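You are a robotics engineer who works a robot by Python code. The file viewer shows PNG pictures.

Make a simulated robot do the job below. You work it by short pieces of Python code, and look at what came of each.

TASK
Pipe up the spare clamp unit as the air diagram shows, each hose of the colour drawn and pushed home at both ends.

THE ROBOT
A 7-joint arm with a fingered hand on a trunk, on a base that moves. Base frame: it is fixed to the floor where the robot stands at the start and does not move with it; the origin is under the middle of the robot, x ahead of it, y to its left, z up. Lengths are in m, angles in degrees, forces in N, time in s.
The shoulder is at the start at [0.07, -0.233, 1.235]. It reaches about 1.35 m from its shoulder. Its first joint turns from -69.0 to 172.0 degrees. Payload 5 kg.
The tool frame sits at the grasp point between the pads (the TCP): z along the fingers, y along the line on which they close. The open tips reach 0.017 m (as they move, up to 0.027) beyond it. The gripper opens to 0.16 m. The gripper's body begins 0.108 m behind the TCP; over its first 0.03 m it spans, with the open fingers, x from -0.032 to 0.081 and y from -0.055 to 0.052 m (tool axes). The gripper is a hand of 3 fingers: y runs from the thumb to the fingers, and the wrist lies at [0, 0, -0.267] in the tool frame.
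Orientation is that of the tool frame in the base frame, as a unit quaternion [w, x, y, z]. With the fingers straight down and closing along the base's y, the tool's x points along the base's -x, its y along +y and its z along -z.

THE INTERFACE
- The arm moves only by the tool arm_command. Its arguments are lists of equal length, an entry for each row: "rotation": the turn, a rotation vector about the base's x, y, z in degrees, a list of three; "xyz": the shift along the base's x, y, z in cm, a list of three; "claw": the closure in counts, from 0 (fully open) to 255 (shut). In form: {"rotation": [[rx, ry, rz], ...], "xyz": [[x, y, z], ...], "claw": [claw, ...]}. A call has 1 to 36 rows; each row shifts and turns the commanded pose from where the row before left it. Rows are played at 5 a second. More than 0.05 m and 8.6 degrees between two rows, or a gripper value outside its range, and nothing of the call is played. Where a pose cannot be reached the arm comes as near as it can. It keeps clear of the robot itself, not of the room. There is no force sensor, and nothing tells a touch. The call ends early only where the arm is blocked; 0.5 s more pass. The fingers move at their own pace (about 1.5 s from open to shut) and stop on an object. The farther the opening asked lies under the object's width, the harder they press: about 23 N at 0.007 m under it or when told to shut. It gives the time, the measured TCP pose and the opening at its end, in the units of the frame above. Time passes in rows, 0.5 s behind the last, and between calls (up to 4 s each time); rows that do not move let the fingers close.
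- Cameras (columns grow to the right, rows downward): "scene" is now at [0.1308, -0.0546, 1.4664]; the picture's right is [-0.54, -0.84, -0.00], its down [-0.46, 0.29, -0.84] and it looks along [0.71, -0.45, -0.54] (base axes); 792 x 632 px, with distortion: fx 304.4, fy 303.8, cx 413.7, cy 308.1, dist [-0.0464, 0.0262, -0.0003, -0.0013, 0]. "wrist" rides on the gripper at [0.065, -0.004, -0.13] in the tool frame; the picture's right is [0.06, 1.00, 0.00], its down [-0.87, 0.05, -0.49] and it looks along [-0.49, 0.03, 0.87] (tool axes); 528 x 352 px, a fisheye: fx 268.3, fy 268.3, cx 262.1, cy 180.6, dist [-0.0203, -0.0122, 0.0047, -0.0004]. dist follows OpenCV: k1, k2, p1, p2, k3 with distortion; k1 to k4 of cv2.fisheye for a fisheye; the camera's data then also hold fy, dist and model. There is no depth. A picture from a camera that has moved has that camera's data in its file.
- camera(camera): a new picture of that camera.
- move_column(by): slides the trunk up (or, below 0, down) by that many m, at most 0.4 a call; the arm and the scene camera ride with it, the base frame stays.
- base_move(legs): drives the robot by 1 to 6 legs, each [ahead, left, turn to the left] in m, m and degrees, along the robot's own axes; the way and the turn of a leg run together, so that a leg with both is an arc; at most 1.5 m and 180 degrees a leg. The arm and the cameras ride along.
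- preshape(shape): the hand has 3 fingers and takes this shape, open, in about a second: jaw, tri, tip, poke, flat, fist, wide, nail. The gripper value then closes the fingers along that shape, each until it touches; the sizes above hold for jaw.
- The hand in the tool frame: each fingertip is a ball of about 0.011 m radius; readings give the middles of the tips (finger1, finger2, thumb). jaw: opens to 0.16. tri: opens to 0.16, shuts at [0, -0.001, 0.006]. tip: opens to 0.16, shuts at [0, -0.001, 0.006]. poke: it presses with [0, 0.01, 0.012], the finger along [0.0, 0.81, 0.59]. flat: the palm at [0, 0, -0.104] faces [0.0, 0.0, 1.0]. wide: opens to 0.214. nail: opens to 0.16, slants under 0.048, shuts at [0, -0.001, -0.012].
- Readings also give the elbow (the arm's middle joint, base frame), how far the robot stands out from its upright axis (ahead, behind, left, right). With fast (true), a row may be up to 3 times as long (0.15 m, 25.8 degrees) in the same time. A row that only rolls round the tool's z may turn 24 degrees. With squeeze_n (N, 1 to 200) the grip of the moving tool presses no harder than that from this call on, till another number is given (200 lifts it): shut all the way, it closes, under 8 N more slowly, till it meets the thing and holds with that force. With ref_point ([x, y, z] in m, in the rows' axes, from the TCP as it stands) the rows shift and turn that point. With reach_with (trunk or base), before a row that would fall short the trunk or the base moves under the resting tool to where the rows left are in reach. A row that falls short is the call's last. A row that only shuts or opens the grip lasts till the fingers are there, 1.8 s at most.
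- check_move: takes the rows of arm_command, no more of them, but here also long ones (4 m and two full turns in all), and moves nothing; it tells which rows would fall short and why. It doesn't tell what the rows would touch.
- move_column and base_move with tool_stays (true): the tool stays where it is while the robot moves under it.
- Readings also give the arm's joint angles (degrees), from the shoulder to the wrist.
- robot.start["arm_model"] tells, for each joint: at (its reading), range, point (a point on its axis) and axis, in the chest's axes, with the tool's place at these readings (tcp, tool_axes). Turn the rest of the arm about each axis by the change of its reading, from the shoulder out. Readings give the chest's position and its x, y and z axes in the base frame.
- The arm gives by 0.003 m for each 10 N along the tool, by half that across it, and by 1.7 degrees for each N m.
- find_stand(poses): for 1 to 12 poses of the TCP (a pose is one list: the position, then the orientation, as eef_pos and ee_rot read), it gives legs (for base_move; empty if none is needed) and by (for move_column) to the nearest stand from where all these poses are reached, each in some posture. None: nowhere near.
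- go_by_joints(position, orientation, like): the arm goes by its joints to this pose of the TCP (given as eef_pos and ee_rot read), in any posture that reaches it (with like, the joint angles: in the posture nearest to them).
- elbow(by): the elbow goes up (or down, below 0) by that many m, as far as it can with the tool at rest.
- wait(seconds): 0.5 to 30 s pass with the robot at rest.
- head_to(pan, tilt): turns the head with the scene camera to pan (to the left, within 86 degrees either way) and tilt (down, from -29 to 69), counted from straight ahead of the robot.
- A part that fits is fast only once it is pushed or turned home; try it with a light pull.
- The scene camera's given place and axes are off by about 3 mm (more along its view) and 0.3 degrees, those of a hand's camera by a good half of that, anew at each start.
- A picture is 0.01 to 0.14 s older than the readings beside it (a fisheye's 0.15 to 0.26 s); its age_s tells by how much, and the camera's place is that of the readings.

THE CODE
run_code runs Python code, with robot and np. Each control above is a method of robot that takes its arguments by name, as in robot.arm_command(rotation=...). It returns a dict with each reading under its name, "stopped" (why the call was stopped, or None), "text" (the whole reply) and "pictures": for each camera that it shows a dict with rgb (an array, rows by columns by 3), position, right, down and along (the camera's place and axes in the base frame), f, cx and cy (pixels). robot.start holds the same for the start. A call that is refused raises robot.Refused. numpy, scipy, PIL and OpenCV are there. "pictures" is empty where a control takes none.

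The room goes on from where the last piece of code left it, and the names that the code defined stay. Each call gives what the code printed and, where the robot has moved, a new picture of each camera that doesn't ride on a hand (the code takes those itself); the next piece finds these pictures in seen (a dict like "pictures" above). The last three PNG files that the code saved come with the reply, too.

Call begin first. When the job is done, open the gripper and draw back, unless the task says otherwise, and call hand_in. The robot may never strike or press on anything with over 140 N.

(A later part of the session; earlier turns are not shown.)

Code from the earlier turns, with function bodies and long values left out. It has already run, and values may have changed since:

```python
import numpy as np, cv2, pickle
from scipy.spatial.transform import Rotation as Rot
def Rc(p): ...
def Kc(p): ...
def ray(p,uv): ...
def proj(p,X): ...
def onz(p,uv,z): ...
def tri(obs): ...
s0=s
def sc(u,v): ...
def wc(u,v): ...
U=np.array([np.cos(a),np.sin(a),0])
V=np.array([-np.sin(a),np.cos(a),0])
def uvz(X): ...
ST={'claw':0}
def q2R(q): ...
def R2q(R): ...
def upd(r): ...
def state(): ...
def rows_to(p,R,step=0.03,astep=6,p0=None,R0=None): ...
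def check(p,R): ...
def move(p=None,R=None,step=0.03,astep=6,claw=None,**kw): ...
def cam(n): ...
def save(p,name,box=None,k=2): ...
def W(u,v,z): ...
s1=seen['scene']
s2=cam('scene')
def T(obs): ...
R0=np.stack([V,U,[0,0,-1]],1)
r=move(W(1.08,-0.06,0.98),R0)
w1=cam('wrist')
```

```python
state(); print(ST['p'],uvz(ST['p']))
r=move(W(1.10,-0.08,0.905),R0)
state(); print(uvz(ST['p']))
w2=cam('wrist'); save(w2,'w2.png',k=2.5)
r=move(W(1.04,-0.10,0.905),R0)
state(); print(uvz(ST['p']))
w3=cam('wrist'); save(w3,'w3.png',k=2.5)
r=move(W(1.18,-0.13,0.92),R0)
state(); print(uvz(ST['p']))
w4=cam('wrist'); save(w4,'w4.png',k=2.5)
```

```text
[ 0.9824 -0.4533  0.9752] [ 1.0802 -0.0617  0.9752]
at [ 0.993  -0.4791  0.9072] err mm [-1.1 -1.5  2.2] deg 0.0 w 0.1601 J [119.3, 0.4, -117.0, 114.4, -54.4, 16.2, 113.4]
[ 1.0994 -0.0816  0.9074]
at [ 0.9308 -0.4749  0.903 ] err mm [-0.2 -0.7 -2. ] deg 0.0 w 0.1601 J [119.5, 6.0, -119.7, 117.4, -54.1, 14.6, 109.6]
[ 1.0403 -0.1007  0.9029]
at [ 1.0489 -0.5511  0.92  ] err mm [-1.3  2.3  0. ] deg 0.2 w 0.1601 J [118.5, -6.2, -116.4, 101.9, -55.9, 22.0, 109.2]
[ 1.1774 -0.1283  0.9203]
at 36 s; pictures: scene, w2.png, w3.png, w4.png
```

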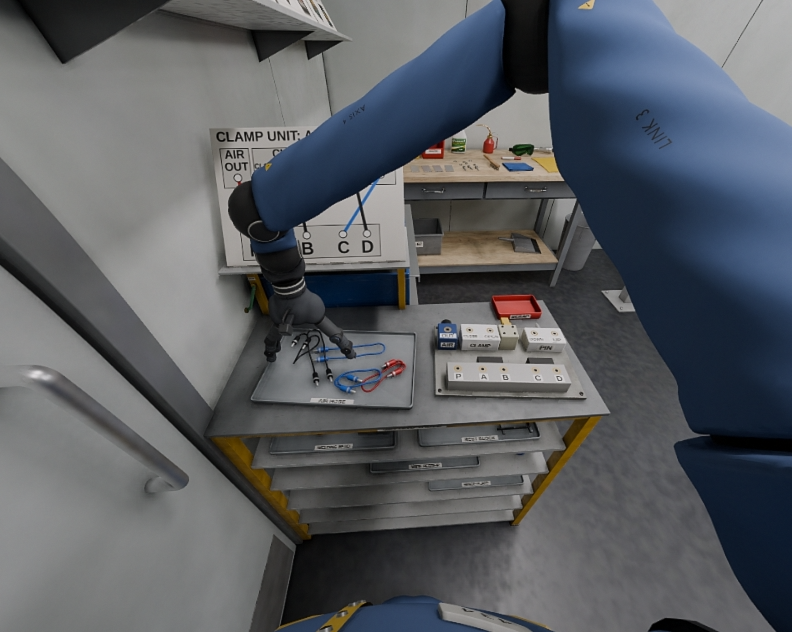

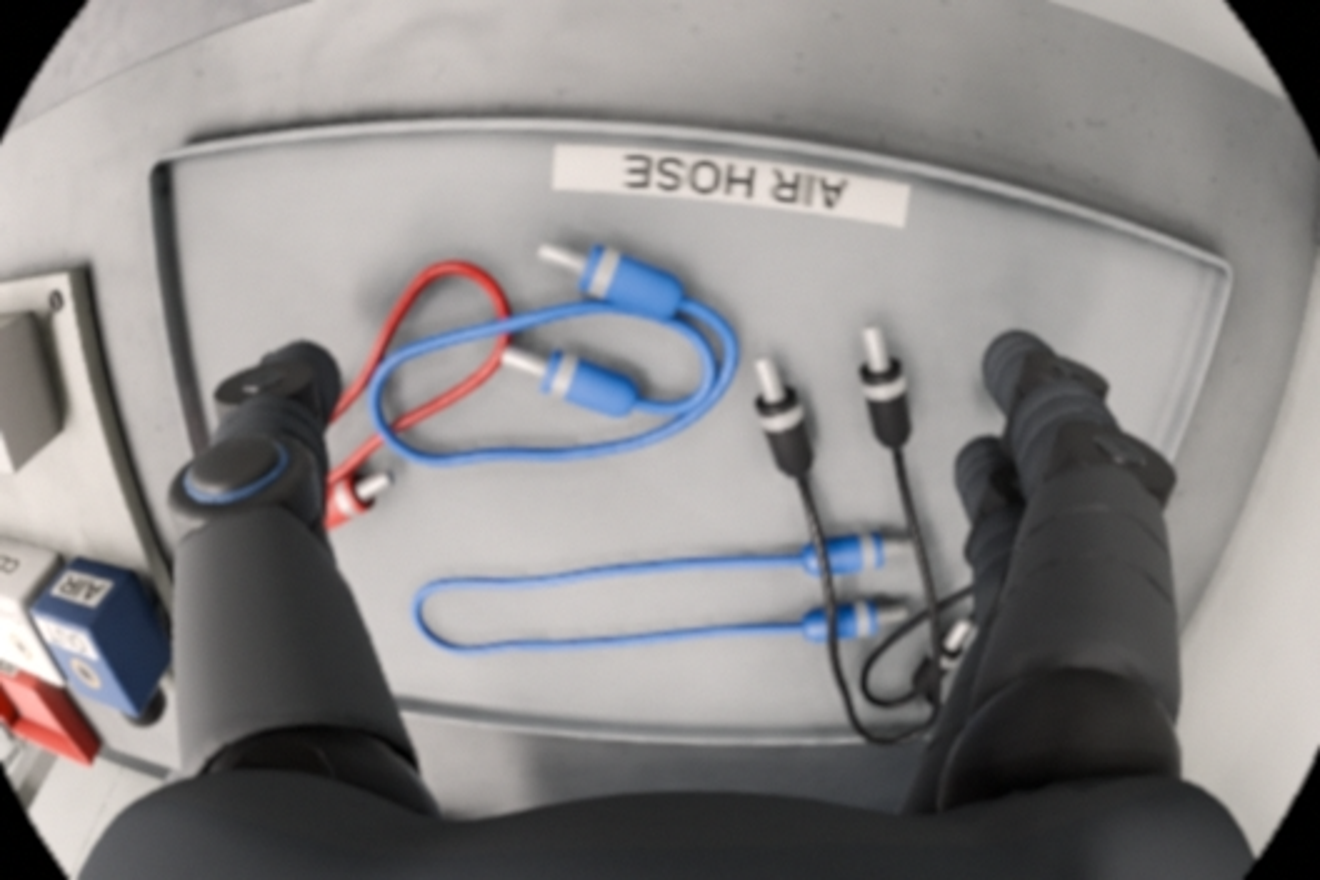

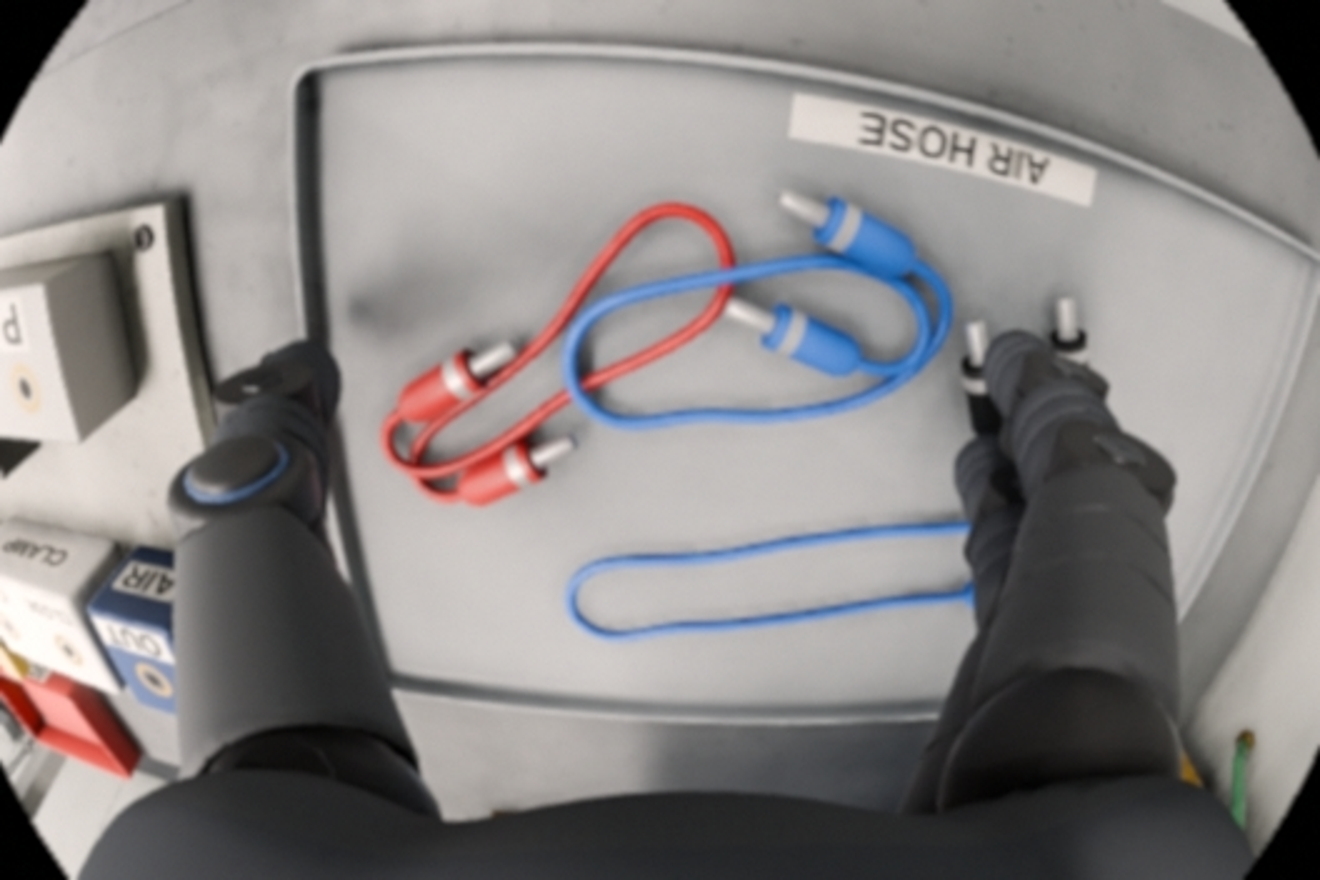

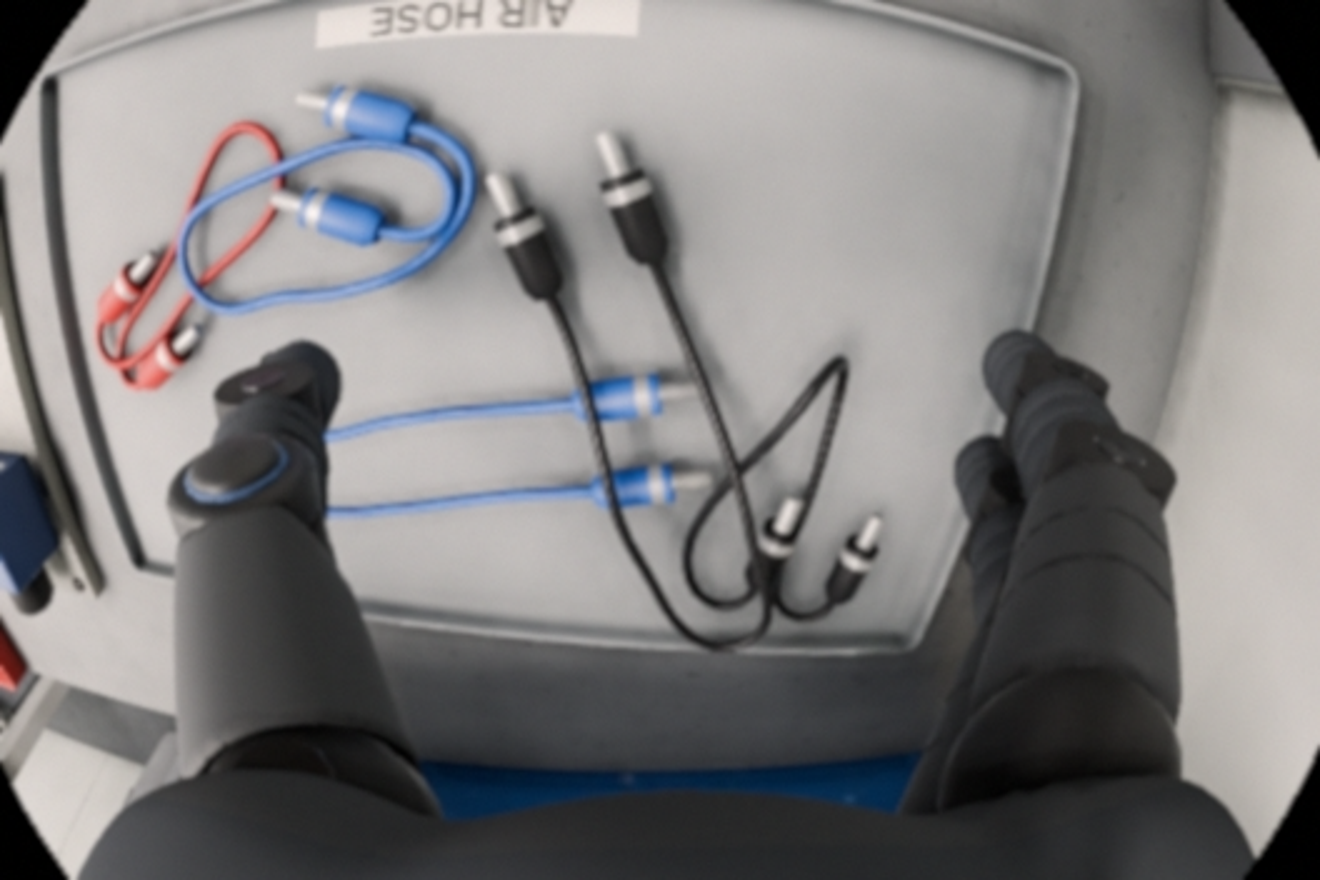

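```python
def c25(u,v): return np.array([(u+.5)/2.5-.5,(v+.5)/2.5-.5])
def TT(name,*obs):
    X,e=tri([(p,c25(*q)) for p,q in obs]); print(name,uvz(X),e); return X
TT('label BL',(w1,(632,222)),(w2,(553,189)),(w3,(790,137)),(w4,(317,47)))
TT('label BR',(w1,(884,250)),(w2,(905,226)),(w3,(1091,206)),(w4,(639,37)))
a1=TT('blue1a tip',(w1,(625,267)),(w2,(539,251)),(w3,(781,198)),(w4,(297,99)))
a2=TT('blue1a rear',(w1,(724,302)),(w2,(682,303)),(w3,(912,263)),(w4,(412,126)))
b1=TT('blue1b tip',(w1,(594,343)),(w2,(503,356)),(w3,(727,306)),(w4,(272,200)))
b2=TT('blue1b rear',(w1,(691,377)),(w2,(637,403)),(w3,(862,362)),(w4,(382,230)))
b3=TT('blue1b band',(w1,(636,357)),(w2,(562,377)),(w3,(792,332)),(w4,(314,208)))
k1=TT('black1a tip',(w1,(782,346)),(w2,(764,360)),(w3,(976,322)),(w4,(495,175)))
k2=TT('black1a rear',(w1,(806,431)),(w2,(799,476)),(w4,(550,298)))
k3=TT('black1b tip',(w1,(858,324)),(w2,(872,328)),(w3,(1065,298)),(w4,(605,133)))
k4=TT('black1b rear',(w1,(877,410)),(w2,(896,447)),(w4,(654,263)))
print(np.linalg.norm(a1-a2),np.linalg.norm(b1-b2),np.linalg.norm(k1-k2),np.linalg.norm(k3-k4))
save(w2,'a.png',(190,80,390,200),6)
save(w4,'b.png',(170,30,370,270),5)
```

```text
label BL [ 1.0714 -0.0392  0.8599] [array([ 0.5, -0. ]), array([-0.4,  0.1]), array([ 0.2, -1.6]), array([-0.3,  1.5])]
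label BR [ 1.168  -0.0409  0.8593] [array([0.1, 0.3]), array([-0.7,  0.5]), array([ 0.4, -1. ]), array([0.2, 0.4])]
blue1a tip [ 1.0694 -0.0549  0.8679] [array([-0.1,  0.2]), array([-0.3,  0.4]), array([ 0.5, -1.5]), array([0.1, 0.8])]
blue1a rear [ 1.1068 -0.0668  0.8677] [array([0.2, 1.2]), array([-1. , -0.3]), array([ 0.6, -2.2]), array([0.2, 1. ])]
blue1b tip [ 1.059  -0.085   0.8675] [array([-0.2, -0. ]), array([-0.6,  0.4]), array([ 0.7, -0.7]), array([0.3, 0.4])]
blue1b rear [ 1.0971 -0.0965  0.869 ] [array([0.3, 0.3]), array([-0.3,  0.2]), array([ 0.1, -1.2]), array([-0.1,  0.6])]
blue1b band [ 1.0759 -0.0888  0.8712] [array([0.5, 0.4]), array([-0.9,  0.1]), array([ 0.4, -1.8]), array([-0. ,  1.2])]
black1a tip [ 1.1309 -0.0818  0.8668] [array([0.1, 0.2]), array([-0.9, -0.2]), array([ 0.7, -0.9]), array([0.1, 1. ])]
black1a rear [ 1.1467 -0.1169  0.8681] [array([0.8, 0.2]), array([-0.5, -0.9]), array([-0.5,  0.8])]
black1b tip [ 1.1604 -0.0698  0.8662] [array([ 0.6, -0. ]), array([-1. ,  0.1]), array([ 0.6, -1.2]), array([-0.3,  1.4])]
black1b rear [ 1.1755 -0.1052  0.868 ] [array([0.9, 0.2]), array([-0.7, -0.7]), array([-0.6,  0.7])]
0.039286874703227725 0.03979405021756389 0.03854150089425218 0.03845704819908475
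at 36 s; pictures: a.png, b.png
```

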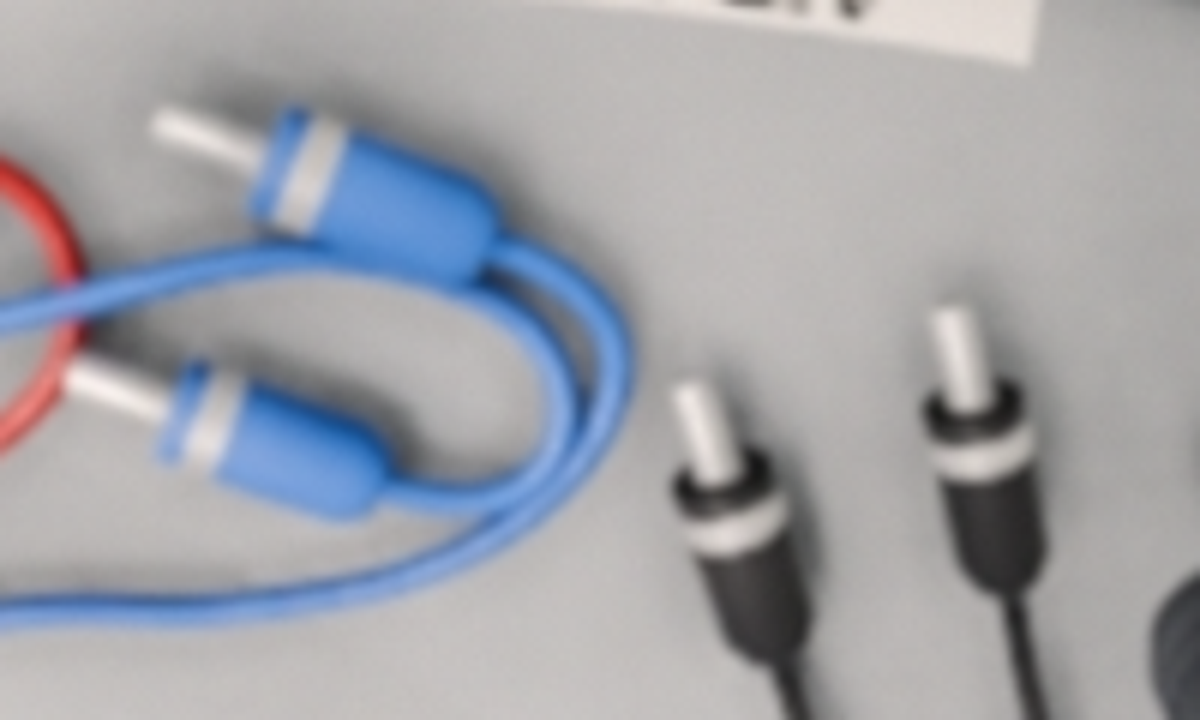

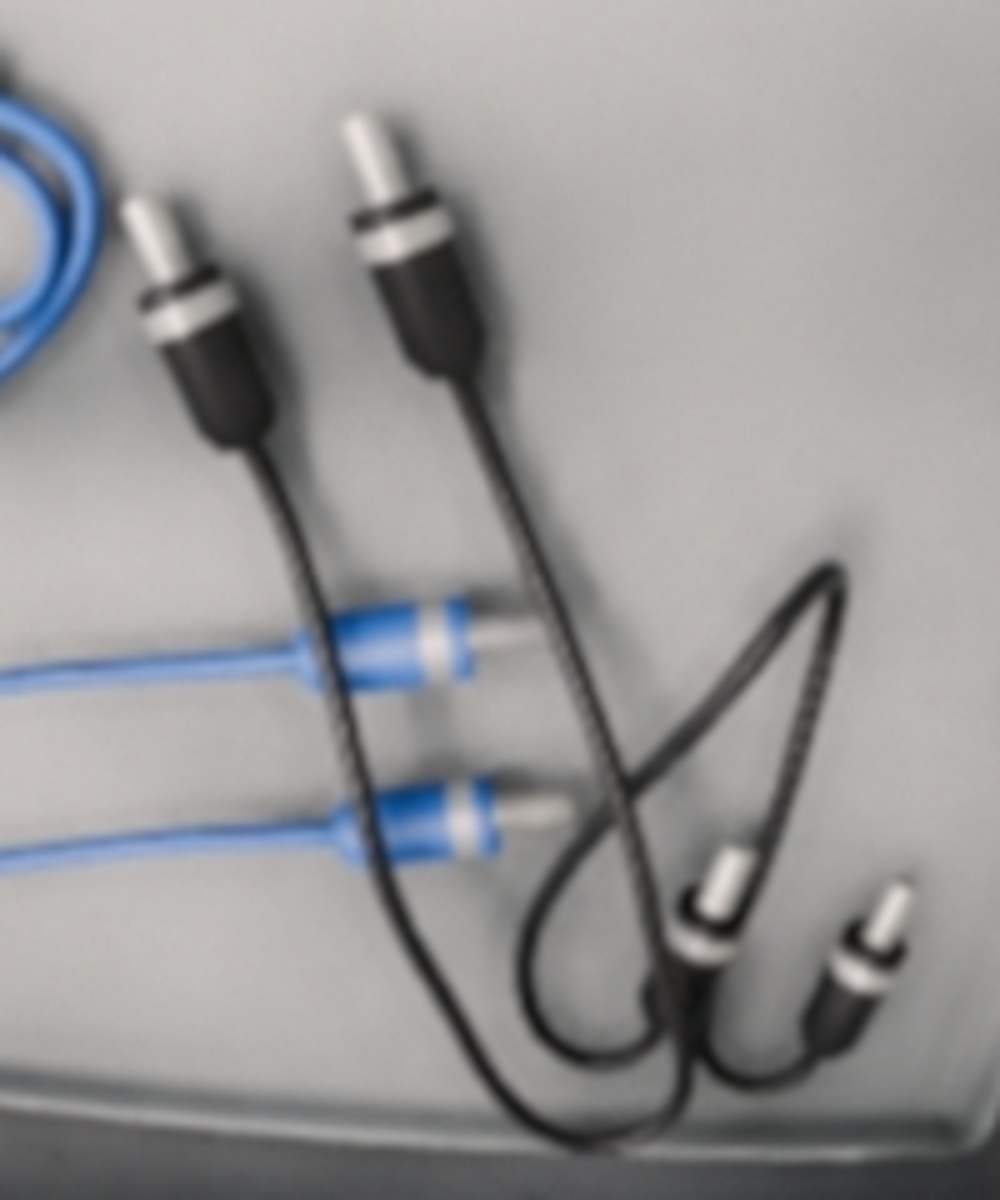

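```python
r=move(W(0.95,0.05,1.05),R0)
def claw(c,n=1,**kw):
    ST['claw']=int(c)
    r=upd(robot.arm_command(rotation=[[0,0,0]]*n,xyz=[[0,0,0]]*n,claw=[int(c)]*n,**kw))
    print('claw',c,'w',r['gripper_width'],r['fingertips']); return r
tiles=[];tiles2=[]
for sh in ['jaw','tri','tip','nail']:
    r=upd(robot.preshape(shape=sh)); ST['claw']=0
    print(sh,r['fingertips'])
    claw(200); claw(232)
    w=cam('wrist'); s=cam('scene')
    tiles.append(w['rgb']); c=proj(s,ST['p']).astype(int); tiles2.append(s['rgb'][c[1]-120:c[1]+30,c[0]-75:c[0]+75])
    claw(0)
save(np.vstack([np.hstack(tiles[:2]),np.hstack(tiles[2:])]),'a.png',k=1.4)
save(np.vstack([np.hstack(tiles2[:2]),np.hstack(tiles2[2:])]),'b.png',k=4)
```

```text
at [ 0.9034 -0.3013  1.0522] err mm [1.2 0.4 2.2] deg 0.3 w 0.1601 J [133.3, 17.7, -106.4, 139.4, -56.8, 24.6, 124.3]
jaw [[0.0149, 0.0901, 0.0054], [-0.0153, 0.0897, 0.0062], [0.0003, -0.092, 0.005]]
claw 200 w 0.0352 [[0.0149, 0.0278, 0.0061], [-0.0147, 0.027, 0.0063], [0.0004, -0.0293, 0.0039]]
claw 232 w 0.0129 [[0.015, 0.0162, 0.0062], [-0.0152, 0.0159, 0.0055], [-0.0002, -0.0175, 0.0038]]
claw 0 w 0.1592 [[0.0152, 0.0901, 0.007], [-0.0151, 0.0909, 0.0062], [-0.0002, -0.0908, 0.006]]
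tri [[0.0152, 0.0901, 0.007], [-0.0151, 0.0909, 0.0062], [-0.0004, -0.0924, 0.0051]]
claw 200 w 0.0337 [[0.0156, 0.0261, 0.0058], [-0.0152, 0.0261, 0.0058], [-0.0009, -0.0288, 0.0051]]
claw 232 w 0.014 [[0.0143, 0.016, 0.0061], [-0.0161, 0.0162, 0.0049], [0.0, -0.0155, 0.0039]]
claw 0 w 0.1598 [[0.0146, 0.0908, 0.0067], [-0.0153, 0.0902, 0.0064], [0.0, -0.0923, 0.0049]]
tip [[0.0152, 0.0914, 0.0055], [-0.0155, 0.0913, 0.0061], [0.0, -0.0923, 0.0049]]
claw 200 w 0.0349 [[0.0152, 0.027, 0.0065], [-0.0151, 0.0271, 0.0058], [-0.0006, -0.0292, 0.0045]]
claw 232 w 0.0134 [[0.0149, 0.0184, 0.0064], [-0.0149, 0.0183, 0.0074], [0.0006, -0.0182, 0.005]]
claw 0 w 0.1597 [[0.0149, 0.0914, 0.0053], [-0.0146, 0.0909, 0.0056], [0.0, -0.0923, 0.0049]]
nail [[0.0142, 0.0909, 0.0073], [-0.0153, 0.0913, 0.0072], [0.0, -0.0923, 0.0049]]
claw 200 w 0.0353 [[0.0146, 0.0265, -0.0123], [-0.015, 0.0268, -0.0116], [0.0003, -0.0297, -0.013]]
claw 232 w 0.013 [[0.0145, 0.0164, -0.0123], [-0.015, 0.0159, -0.0124], [-0.0002, -0.0183, -0.0136]]
claw 0 w 0.1597 [[0.0154, 0.0908, 0.0058], [-0.0151, 0.091, 0.0063], [-0.0004, -0.0918, 0.0056]]
at 66 s; pictures: scene, a.png, b.png
```

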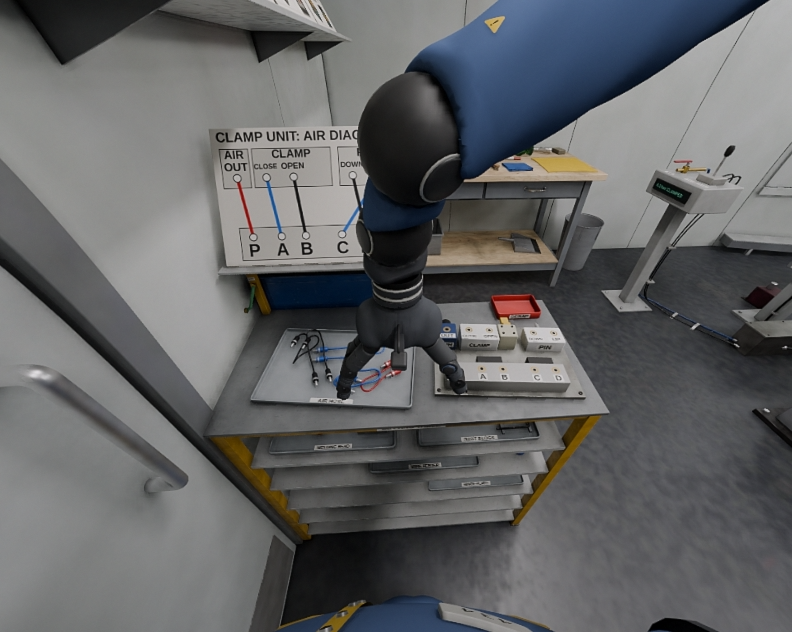

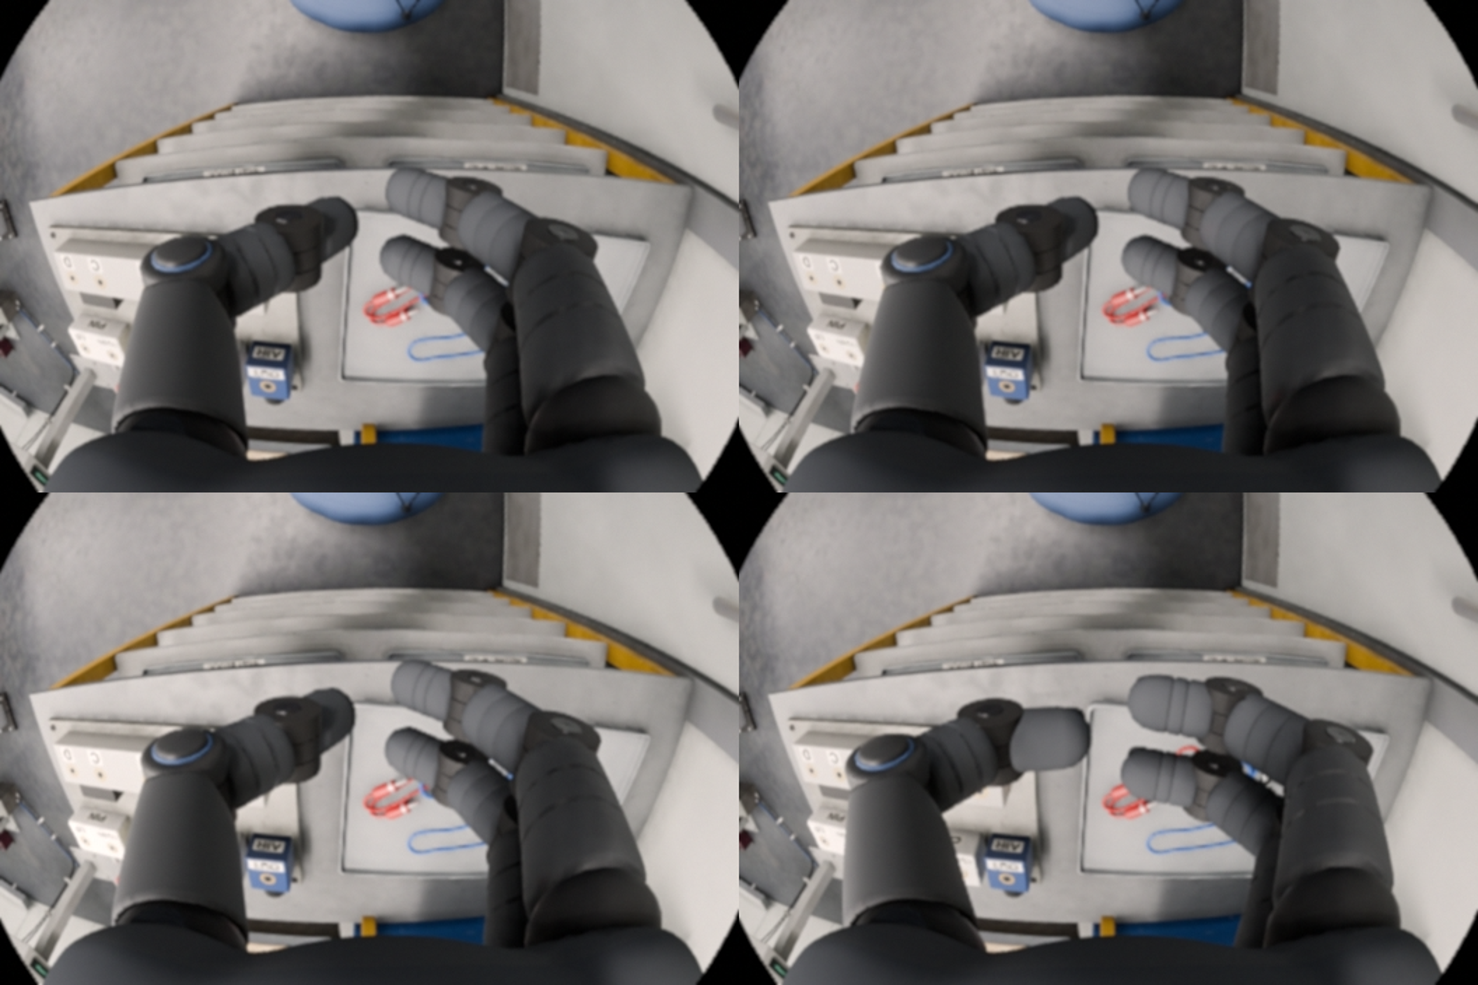

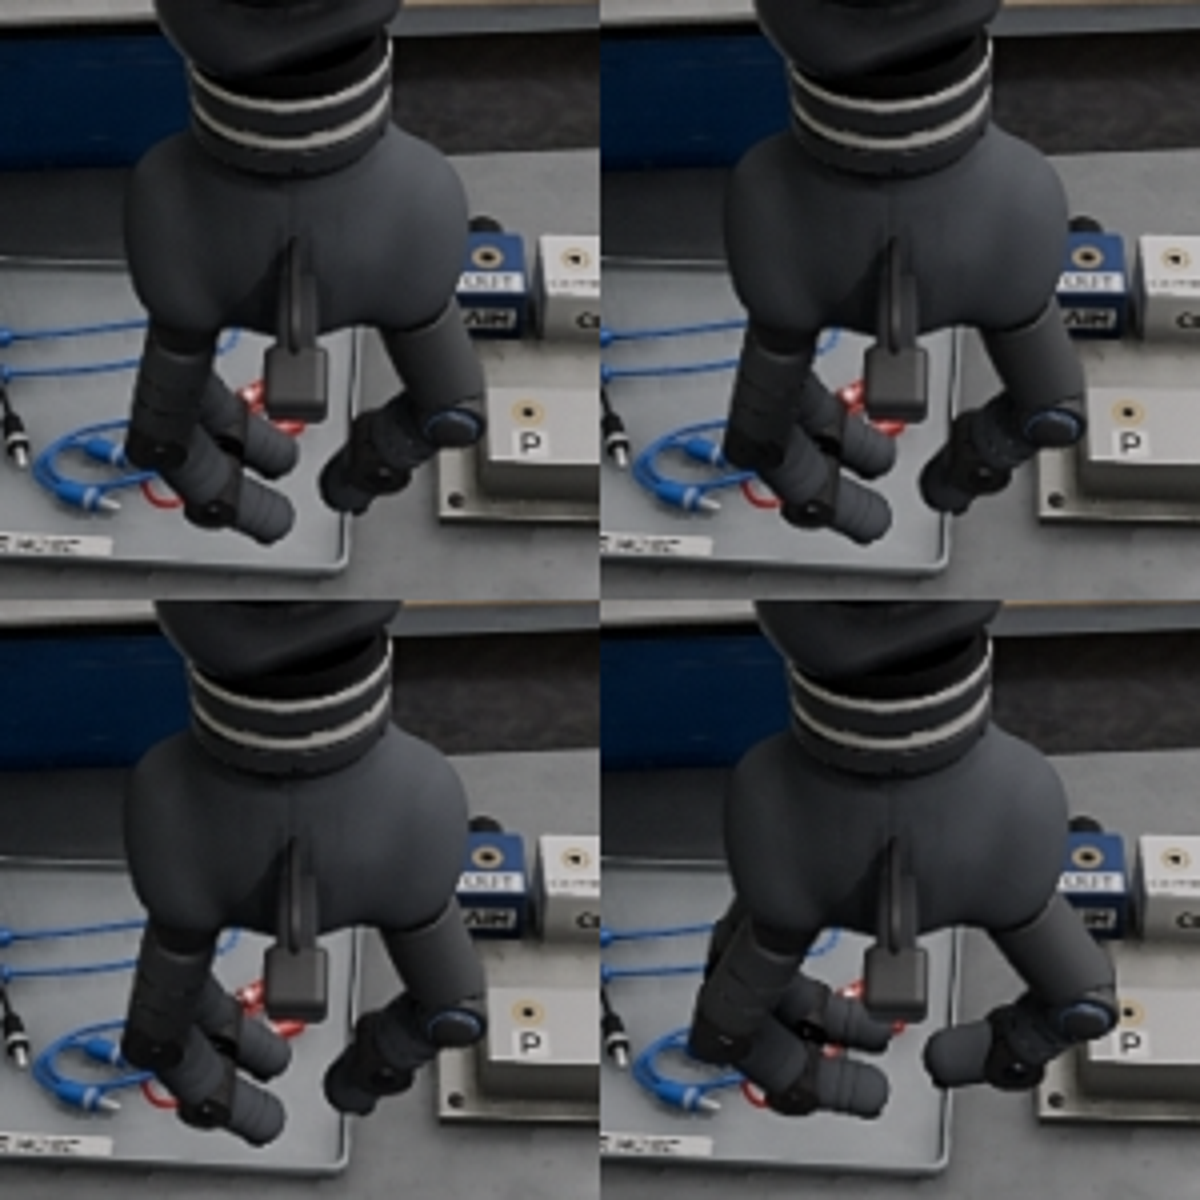

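```python
r=upd(robot.preshape(shape='jaw')); ST['claw']=0
def Rz(d): return Rot.from_euler('z',d,degrees=True).as_matrix()
def Rax(ax,d): return Rot.from_rotvec(np.array(ax)/np.linalg.norm(ax)*np.radians(d)).as_matrix()
CAL=[]
def shot():
    state(); w=cam('wrist'); w['tp']=ST['p'].copy(); w['tR']=ST['R'].copy(); return w
poses=[(W(0.80,-0.14,0.97),R0),(W(0.66,-0.14,0.97),R0),(W(0.66,-0.17,0.98),Rax(U,25)@R0),(W(0.78,-0.17,0.98),Rax(U,25)@R0),(W(0.74,-0.10,1.0),Rax(U,-25)@R0)]
print(U, Rax(U,25)@R0[:,2]@V)
for P_,R_ in poses:
    move(P_,R_); CAL.append(shot())
save(np.vstack([np.hstack([c['rgb'] for c in CAL[:2]]),np.hstack([c['rgb'] for c in CAL[2:4]])]),'a.png',k=1.5)
save(CAL[4],'b.png',k=2)
```

```text
[ 0.9304 -0.3665  0.    ] 0.4226182617406995
at [ 0.6941 -0.4255  0.9724] err mm [ 1.1 -2.   2.4] deg 0.5 w 0.1597 J [127.1, 31.2, -125.0, 125.2, -61.4, 17.4, 90.4]
at [ 0.5629 -0.371   0.9698] err mm [ 0.1  1.1 -0.2] deg 0.4 w 0.1597 J [129.0, 46.8, -128.6, 126.6, -68.0, 15.5, 75.0]
at [ 0.5514 -0.4008  0.981 ] err mm [-0.4 -0.7  1. ] deg 0.2 w 0.1597 J [123.9, 35.5, -131.9, 105.1, -77.3, 42.8, 58.0]
at [ 0.6639 -0.4443  0.9783] err mm [ 0.5 -0.3 -1.7] deg 0.4 w 0.1597 J [119.7, 27.9, -124.7, 104.7, -74.1, 43.8, 69.2]
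at [ 0.6522 -0.3681  0.9994] err mm [ 0.3 -3.8 -0.6] deg 2.7 w 0.1597 J [141.3, 33.6, -136.7, 144.1, -54.0, -7.6, 99.4]
at 78 s; pictures: scene, a.png, b.png
```

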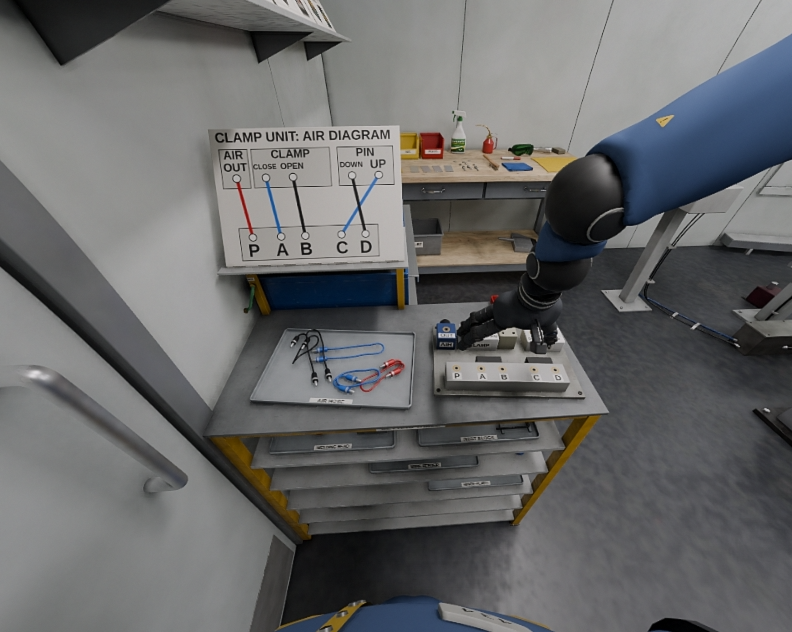

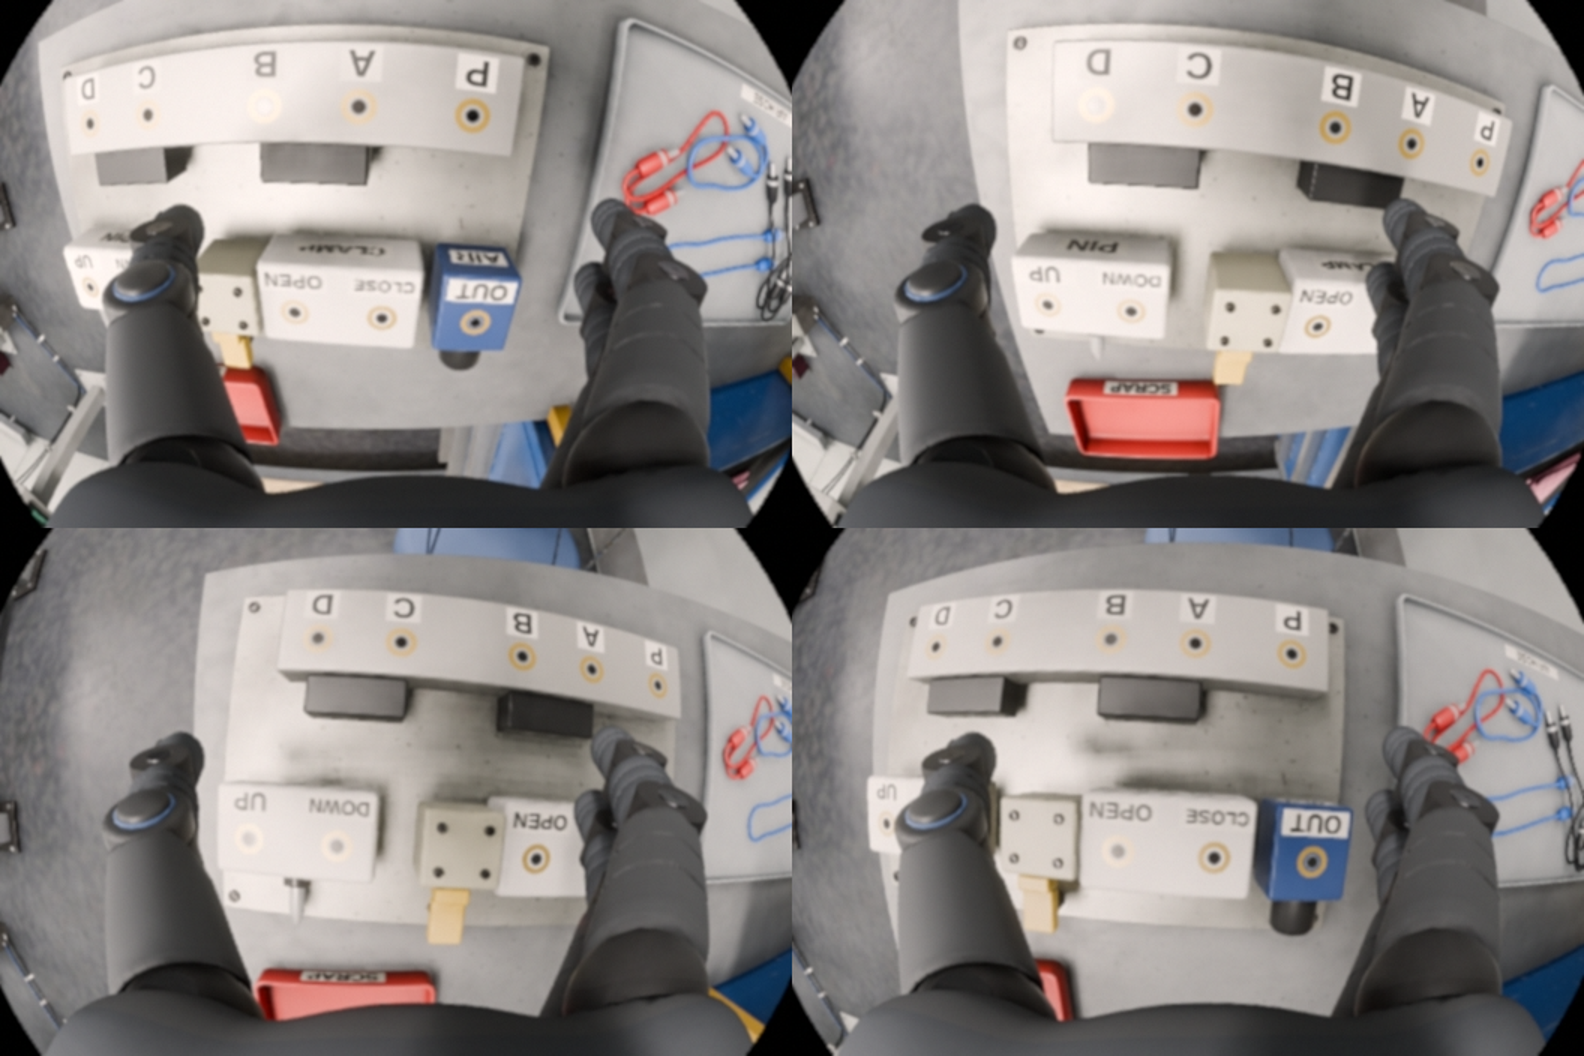

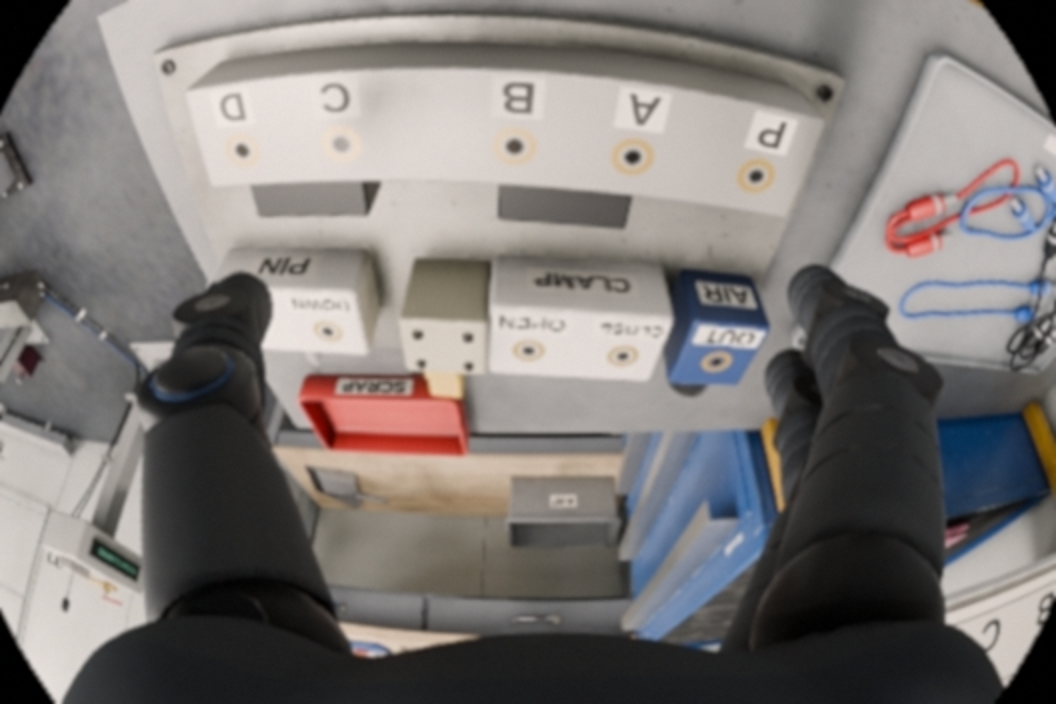

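```python
poses=[(W(0.76,-0.15,0.98),Rz(45)@R0),(W(0.80,-0.16,0.97),Rz(90)@R0),(W(0.63,-0.16,0.97),Rz(90)@R0),(W(0.70,-0.16,0.98),Rz(135)@R0),(W(0.72,-0.16,0.98),Rz(60)@R0),(W(0.76,-0.16,0.98),Rz(-45)@R0),(W(0.78,-0.16,0.97),Rz(-90)@R0)]
move(W(0.76,-0.15,1.0),R0)
for P_,R_ in poses:
    t=check(P_,R_)
    if not t.startswith('every'): print('skip',t); continue
    move(P_,R_,astep=8); CAL.append(shot())
n=len(CAL); print(n)
ims=[c['rgb'] for c in CAL[5:]]
while len(ims)%3: ims.append(ims[0]*0)
save(np.vstack([np.hstack(ims[i:i+3]) for i in range(0,len(ims),3)]),'a.png',k=1)
```

```text
at [ 0.6528 -0.4158  1.0011] err mm [0.7 2.3 1.1] deg 0.3 w 0.1597 J [130.4, 35.5, -126.3, 124.9, -63.4, 20.4, 84.8]
at [ 0.6507 -0.4198  0.9805] err mm [-1.4 -1.7  0.5] deg 0.5 w 0.1597 J [128.1, 35.9, -125.8, 124.8, -63.4, 17.6, 39.6]
at [ 0.6866 -0.4408  0.9674] err mm [ 0.9  1.3 -2.6] deg 0.2 w 0.1597 J [127.2, 30.5, -126.7, 123.0, -60.2, 17.9, -1.9]
at [ 0.5262 -0.3802  0.9698] err mm [-1.3 -0.4 -0.2] deg 0.3 w 0.1597 J [127.6, 49.4, -127.3, 123.4, -71.1, 15.3, -20.0]
at [ 0.5921 -0.4065  0.982 ] err mm [-0.6 -1.1  2. ] deg 0.3 w 0.1597 J [127.7, 42.0, -125.9, 123.8, -67.9, 17.3, -57.4]
at [ 0.6102 -0.4134  0.9792] err mm [-1.1 -0.7 -0.8] deg 0.3 w 0.1597 J [124.3, 41.6, -121.4, 123.7, -70.0, 16.5, 19.1]
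at [ 0.6502 -0.4272  0.9792] err mm [ 1.7  0.2 -0.8] deg 0.4 w 0.1597 J [122.0, 37.9, -118.2, 123.0, -70.6, 17.0, 127.9]
at [ 0.6657 -0.4353  0.971 ] err mm [-1.4 -0.6  1. ] deg 0.5 w 0.1597 J [108.4, 39.4, -100.5, 122.1, -83.7, 12.1, 173.5]
12
at 98 s; pictures: scene, a.png
```

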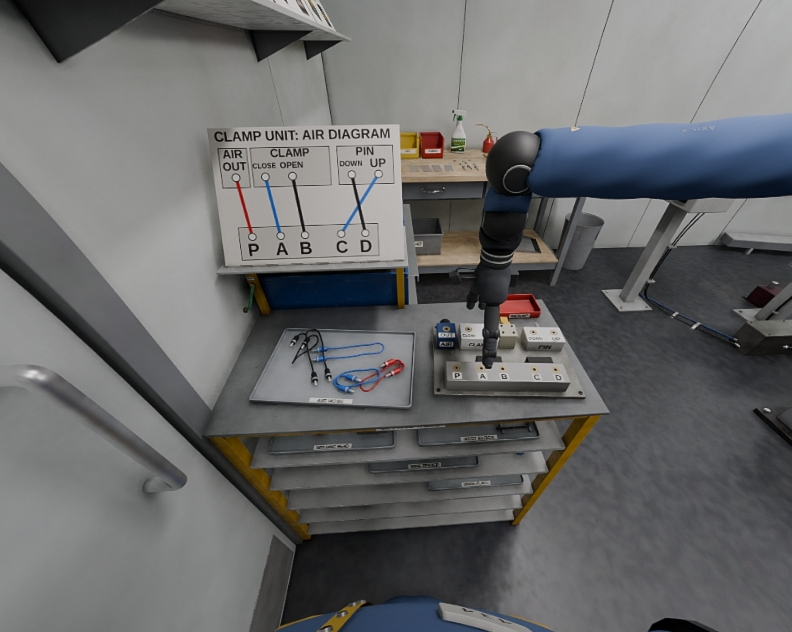

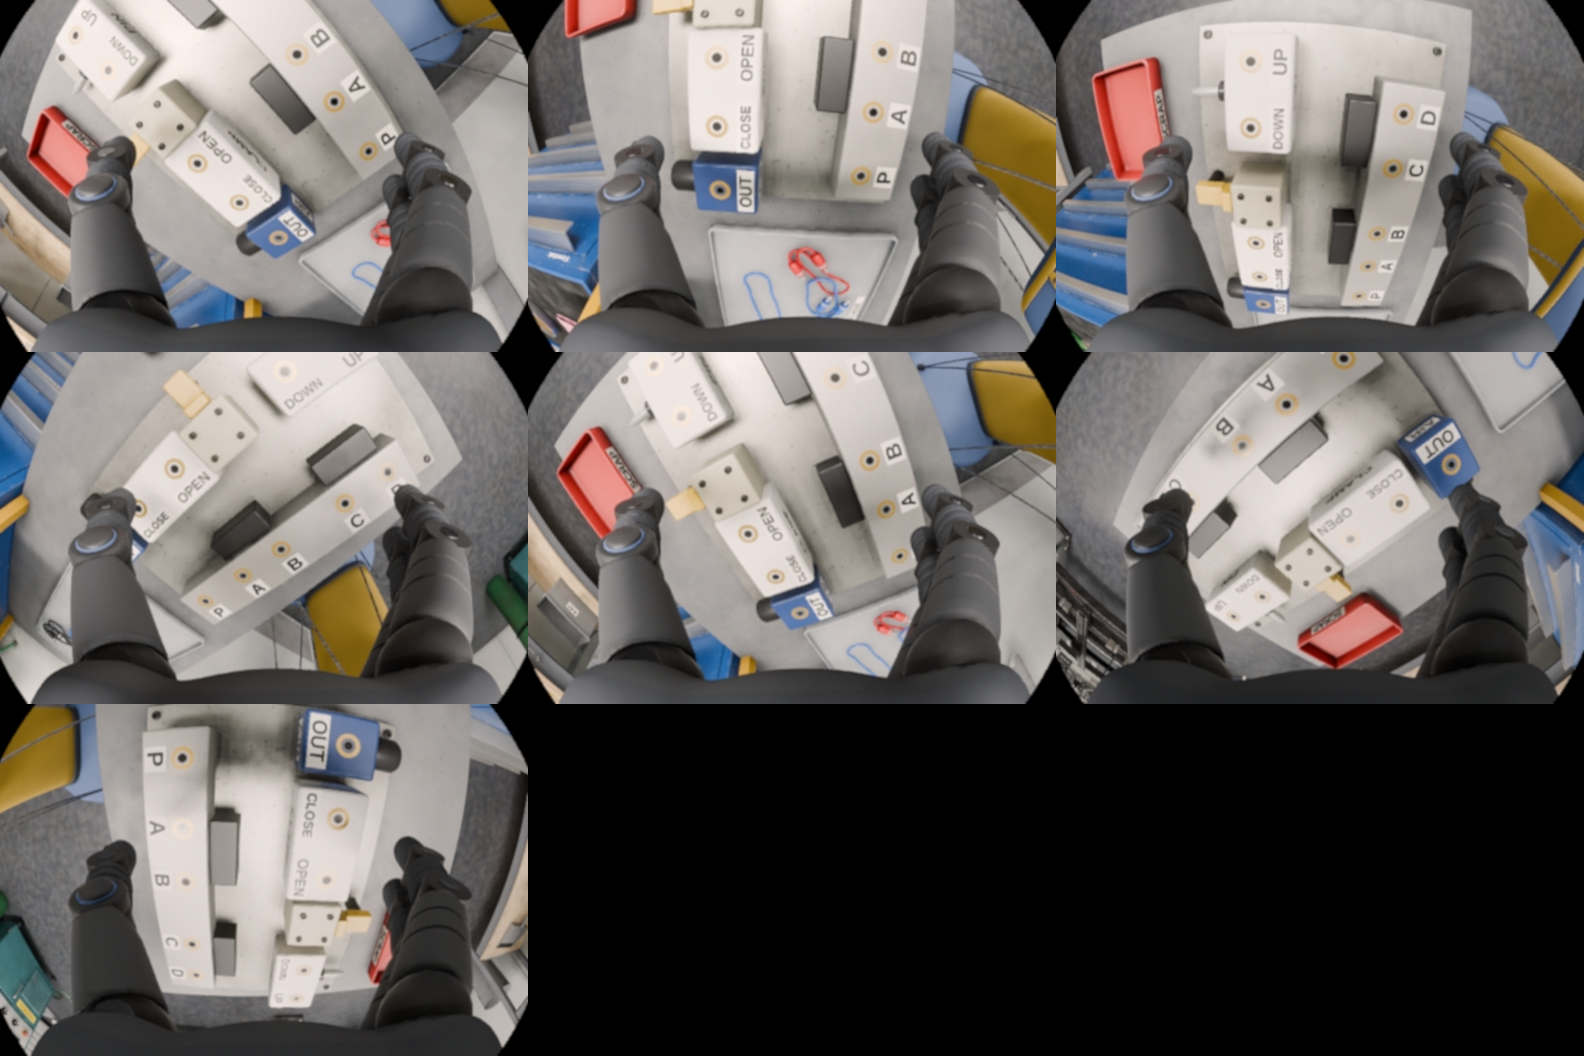

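```python
from scipy import ndimage as ndi
from scipy.optimize import least_squares
def c15(u,v): return np.array([(u+.5)/1.5-.5,(v+.5)/1.5-.5])
man={'P':[(0,(473,116)),(3,(1291-792,654-528))],'A':[(0,(358,107)),(3,(1195-792,643-528))],'B':[(1,(1335-792,128)),(2,(522,657-528))],
'C':[(1,(1194-792,110)),(2,(401,642-528))],'D':[(0,(90,123)),(2,(317,638-528))],'OUT':[(0,(475,322)),(3,(1311-792,861-528))],'CLOSE':[(0,(381,318)),(3,(1214-792,858-528))],
'OPEN':[(0,(294,313)),(2,(536,859-528))],'DOWN':[(1,(1131-792,311)),(2,(337,846-528))],'UP':[(1,(1047-792,305)),(2,(249,838-528))]}
PORT={k:tri([(CAL[i],c15(*q)) for i,q in v])[0] for k,v in man.items()}
for k in PORT: print(k,uvz(PORT[k]))
def blob(p,uv,rad=6):
    g=p['rgb'][...,0].astype(float)
    L=ndi.gaussian_filter(g,4)-ndi.gaussian_filter(g,1.5)
    x,y=int(round(uv[0])),int(round(uv[1]))
    if x<rad+3 or y<rad+3 or x>=g.shape[1]-rad-3 or y>=g.shape[0]-rad-3: return None
    sub=L[y-rad:y+rad+1,x-rad:x+rad+1]; j,i=np.unravel_index(sub.argmax(),sub.shape)
    if min(i,j)==0 or max(i,j)==2*rad: return None
    y+=j-rad;x+=i-rad
    dx=0.5*(L[y,x-1]-L[y,x+1])/(L[y,x-1]-2*L[y,x]+L[y,x+1]); dy=0.5*(L[y-1,x]-L[y+1,x])/(L[y-1,x]-2*L[y,x]+L[y+1,x])
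    return np.array([x+dx,y+dy]),L[y,x],ndi.gaussian_filter(g,4)[y,x]
names=list(PORT)
OBS=[]
for i,c in enumerate(CAL):
    for j,k in enumerate(names):
        b=blob(c,proj(c,PORT[k]))
        if b and b[1]>14 and (b[2]>130 or (k=='OUT' and b[2]>95)): OBS.append((i,j,b[0]))
print(len(OBS))
# camera in tool frame per shot
for c in CAL[:12:3]: print(c['tR'].T@(c['position']-c['tp']), Rot.from_matrix(c['tR'].T@Rc(c)).as_rotvec(degrees=True))
def corr(c,x,dp=None):
    d=dict(c); R=Rc(c); pos=c['position']+R@x[:3]; R=R@Rot.from_rotvec(x[3:6]).as_matrix()
    if dp is not None: pos=pos+dp[:3]; R=Rot.from_rotvec(dp[3:]).as_matrix()@R
    d['position']=pos; d['right'],d['down'],d['along']=R.T; return d
def res(x,free):
    X=x[6:36].reshape(10,3); D=x[36:].reshape(-1,6)
    cs=[corr(c,x,D[i] if free else None) for i,c in enumerate(CAL)]
    e=[(proj(cs[i],X[j])-uv)/0.25 for i,j,uv in OBS]
    return np.r_[np.ravel(e),x[:3]/0.002,x[3:6]/0.004,(D/np.array([.0005]*3+[.002]*3)).ravel()]
x0=np.r_[np.zeros(6),np.ravel([PORT[k] for k in names]),np.zeros(6*len(CAL))]
for free in (0,1):
    so=least_squares(res,x0,args=(free,),loss='soft_l1',x_scale=0.001); x=so.x
    e=res(x,free)[:2*len(OBS)].reshape(-1,2)*.25
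    print('free',free,'rms',np.sqrt((e**2).mean()),'med',np.median(abs(e)),'cam',x[:3]*1000,np.degrees(x[3:6]))
    print(uvz(x[6:36].reshape(10,3)))
print(np.c_[x[36:].reshape(-1,6)[:,:3]*1000,np.degrees(x[36:].reshape(-1,6)[:,3:])].round(2))
```

```text
P [ 0.8376 -0.0985  0.911 ]
A [ 0.7834 -0.0979  0.9118]
B [ 0.7328 -0.0968  0.9073]
C [ 0.6618 -0.096   0.908 ]
D [ 0.6142 -0.0954  0.9041]
OUT [ 0.8537 -0.2125  0.918 ]
CLOSE [ 0.7996 -0.2126  0.9175]
OPEN [ 0.7467 -0.2139  0.9137]
DOWN [ 0.6334 -0.2114  0.9095]
UP [ 0.5824 -0.2104  0.9106]
86
[ 0.0648 -0.0036 -0.1302] [-23.6053 -22.1299  84.3781]
[ 0.066  -0.0032 -0.1313] [-23.6462 -22.1895  84.2956]
[ 0.0644 -0.0057 -0.131 ] [-23.8081 -22.0752  84.3278]
[ 0.0656 -0.0029 -0.1309] [-23.5916 -22.1573  84.3479]
free 0 rms 0.8171488234792773 med 0.3032280736624955 cam [-0.553   3.0076 -5.0666] [ 0.1684 -0.1391  0.1365]
[[ 0.8376 -0.0984  0.9092]
 [ 0.7819 -0.0976  0.9093]
 [ 0.734  -0.0965  0.908 ]
 [ 0.6615 -0.0959  0.9095]
 [ 0.6133 -0.0954  0.9092]
 [ 0.854  -0.2165  0.9169]
 [ 0.7978 -0.2156  0.9176]
 [ 0.7462 -0.2155  0.9165]
 [ 0.6319 -0.2138  0.9112]
 [ 0.579  -0.2133  0.9106]]
free 1 rms 0.1634157291600503 med 0.07162560387979511 cam [-1.1781  2.1276 -4.7691] [0.0057 0.0515 0.0886]
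[[ 0.8383 -0.098   0.9079]
 [ 0.782  -0.0973  0.908 ]
 [ 0.7337 -0.0967  0.908 ]
 [ 0.6614 -0.0959  0.9082]
 [ 0.6132 -0.0953  0.9082]
 [ 0.855  -0.217   0.9158]
 [ 0.7985 -0.2161  0.9163]
 [ 0.7464 -0.2155  0.9161]
 [ 0.6321 -0.214   0.9102]
 [ 0.5798 -0.2133  0.9103]]
[[ 0.59  0.36  0.51  0.05 -0.04  0.05]
 [-0.2  -0.22 -0.59  0.    0.    0.03]
 [ 0.09 -0.07  0.5  -0.02 -0.05 -0.09]
 [-1.31  0.09 -0.13  0.04  0.06 -0.09]
 [-0.1   0.39 -0.49  0.06 -0.02 -0.03]
 [ 0.33 -0.13 -0.04 -0.01 -0.02  0.05]
 [-0.11 -0.06  0.86 -0.04 -0.03  0.04]
 [ 0.59 -0.3   0.27 -0.04 -0.06 -0.05]
 [-0.51  0.94  0.32  0.04  0.06  0.07]
 [ 0.18 -0.29 -0.29 -0.03 -0.03 -0.1 ]
 [-1.12  0.35 -0.14  0.08  0.07  0.06]
 [ 0.58 -1.03 -0.51 -0.04 -0.03  0.01]]
at 98 s; pictures: none, as the robot has not moved
```

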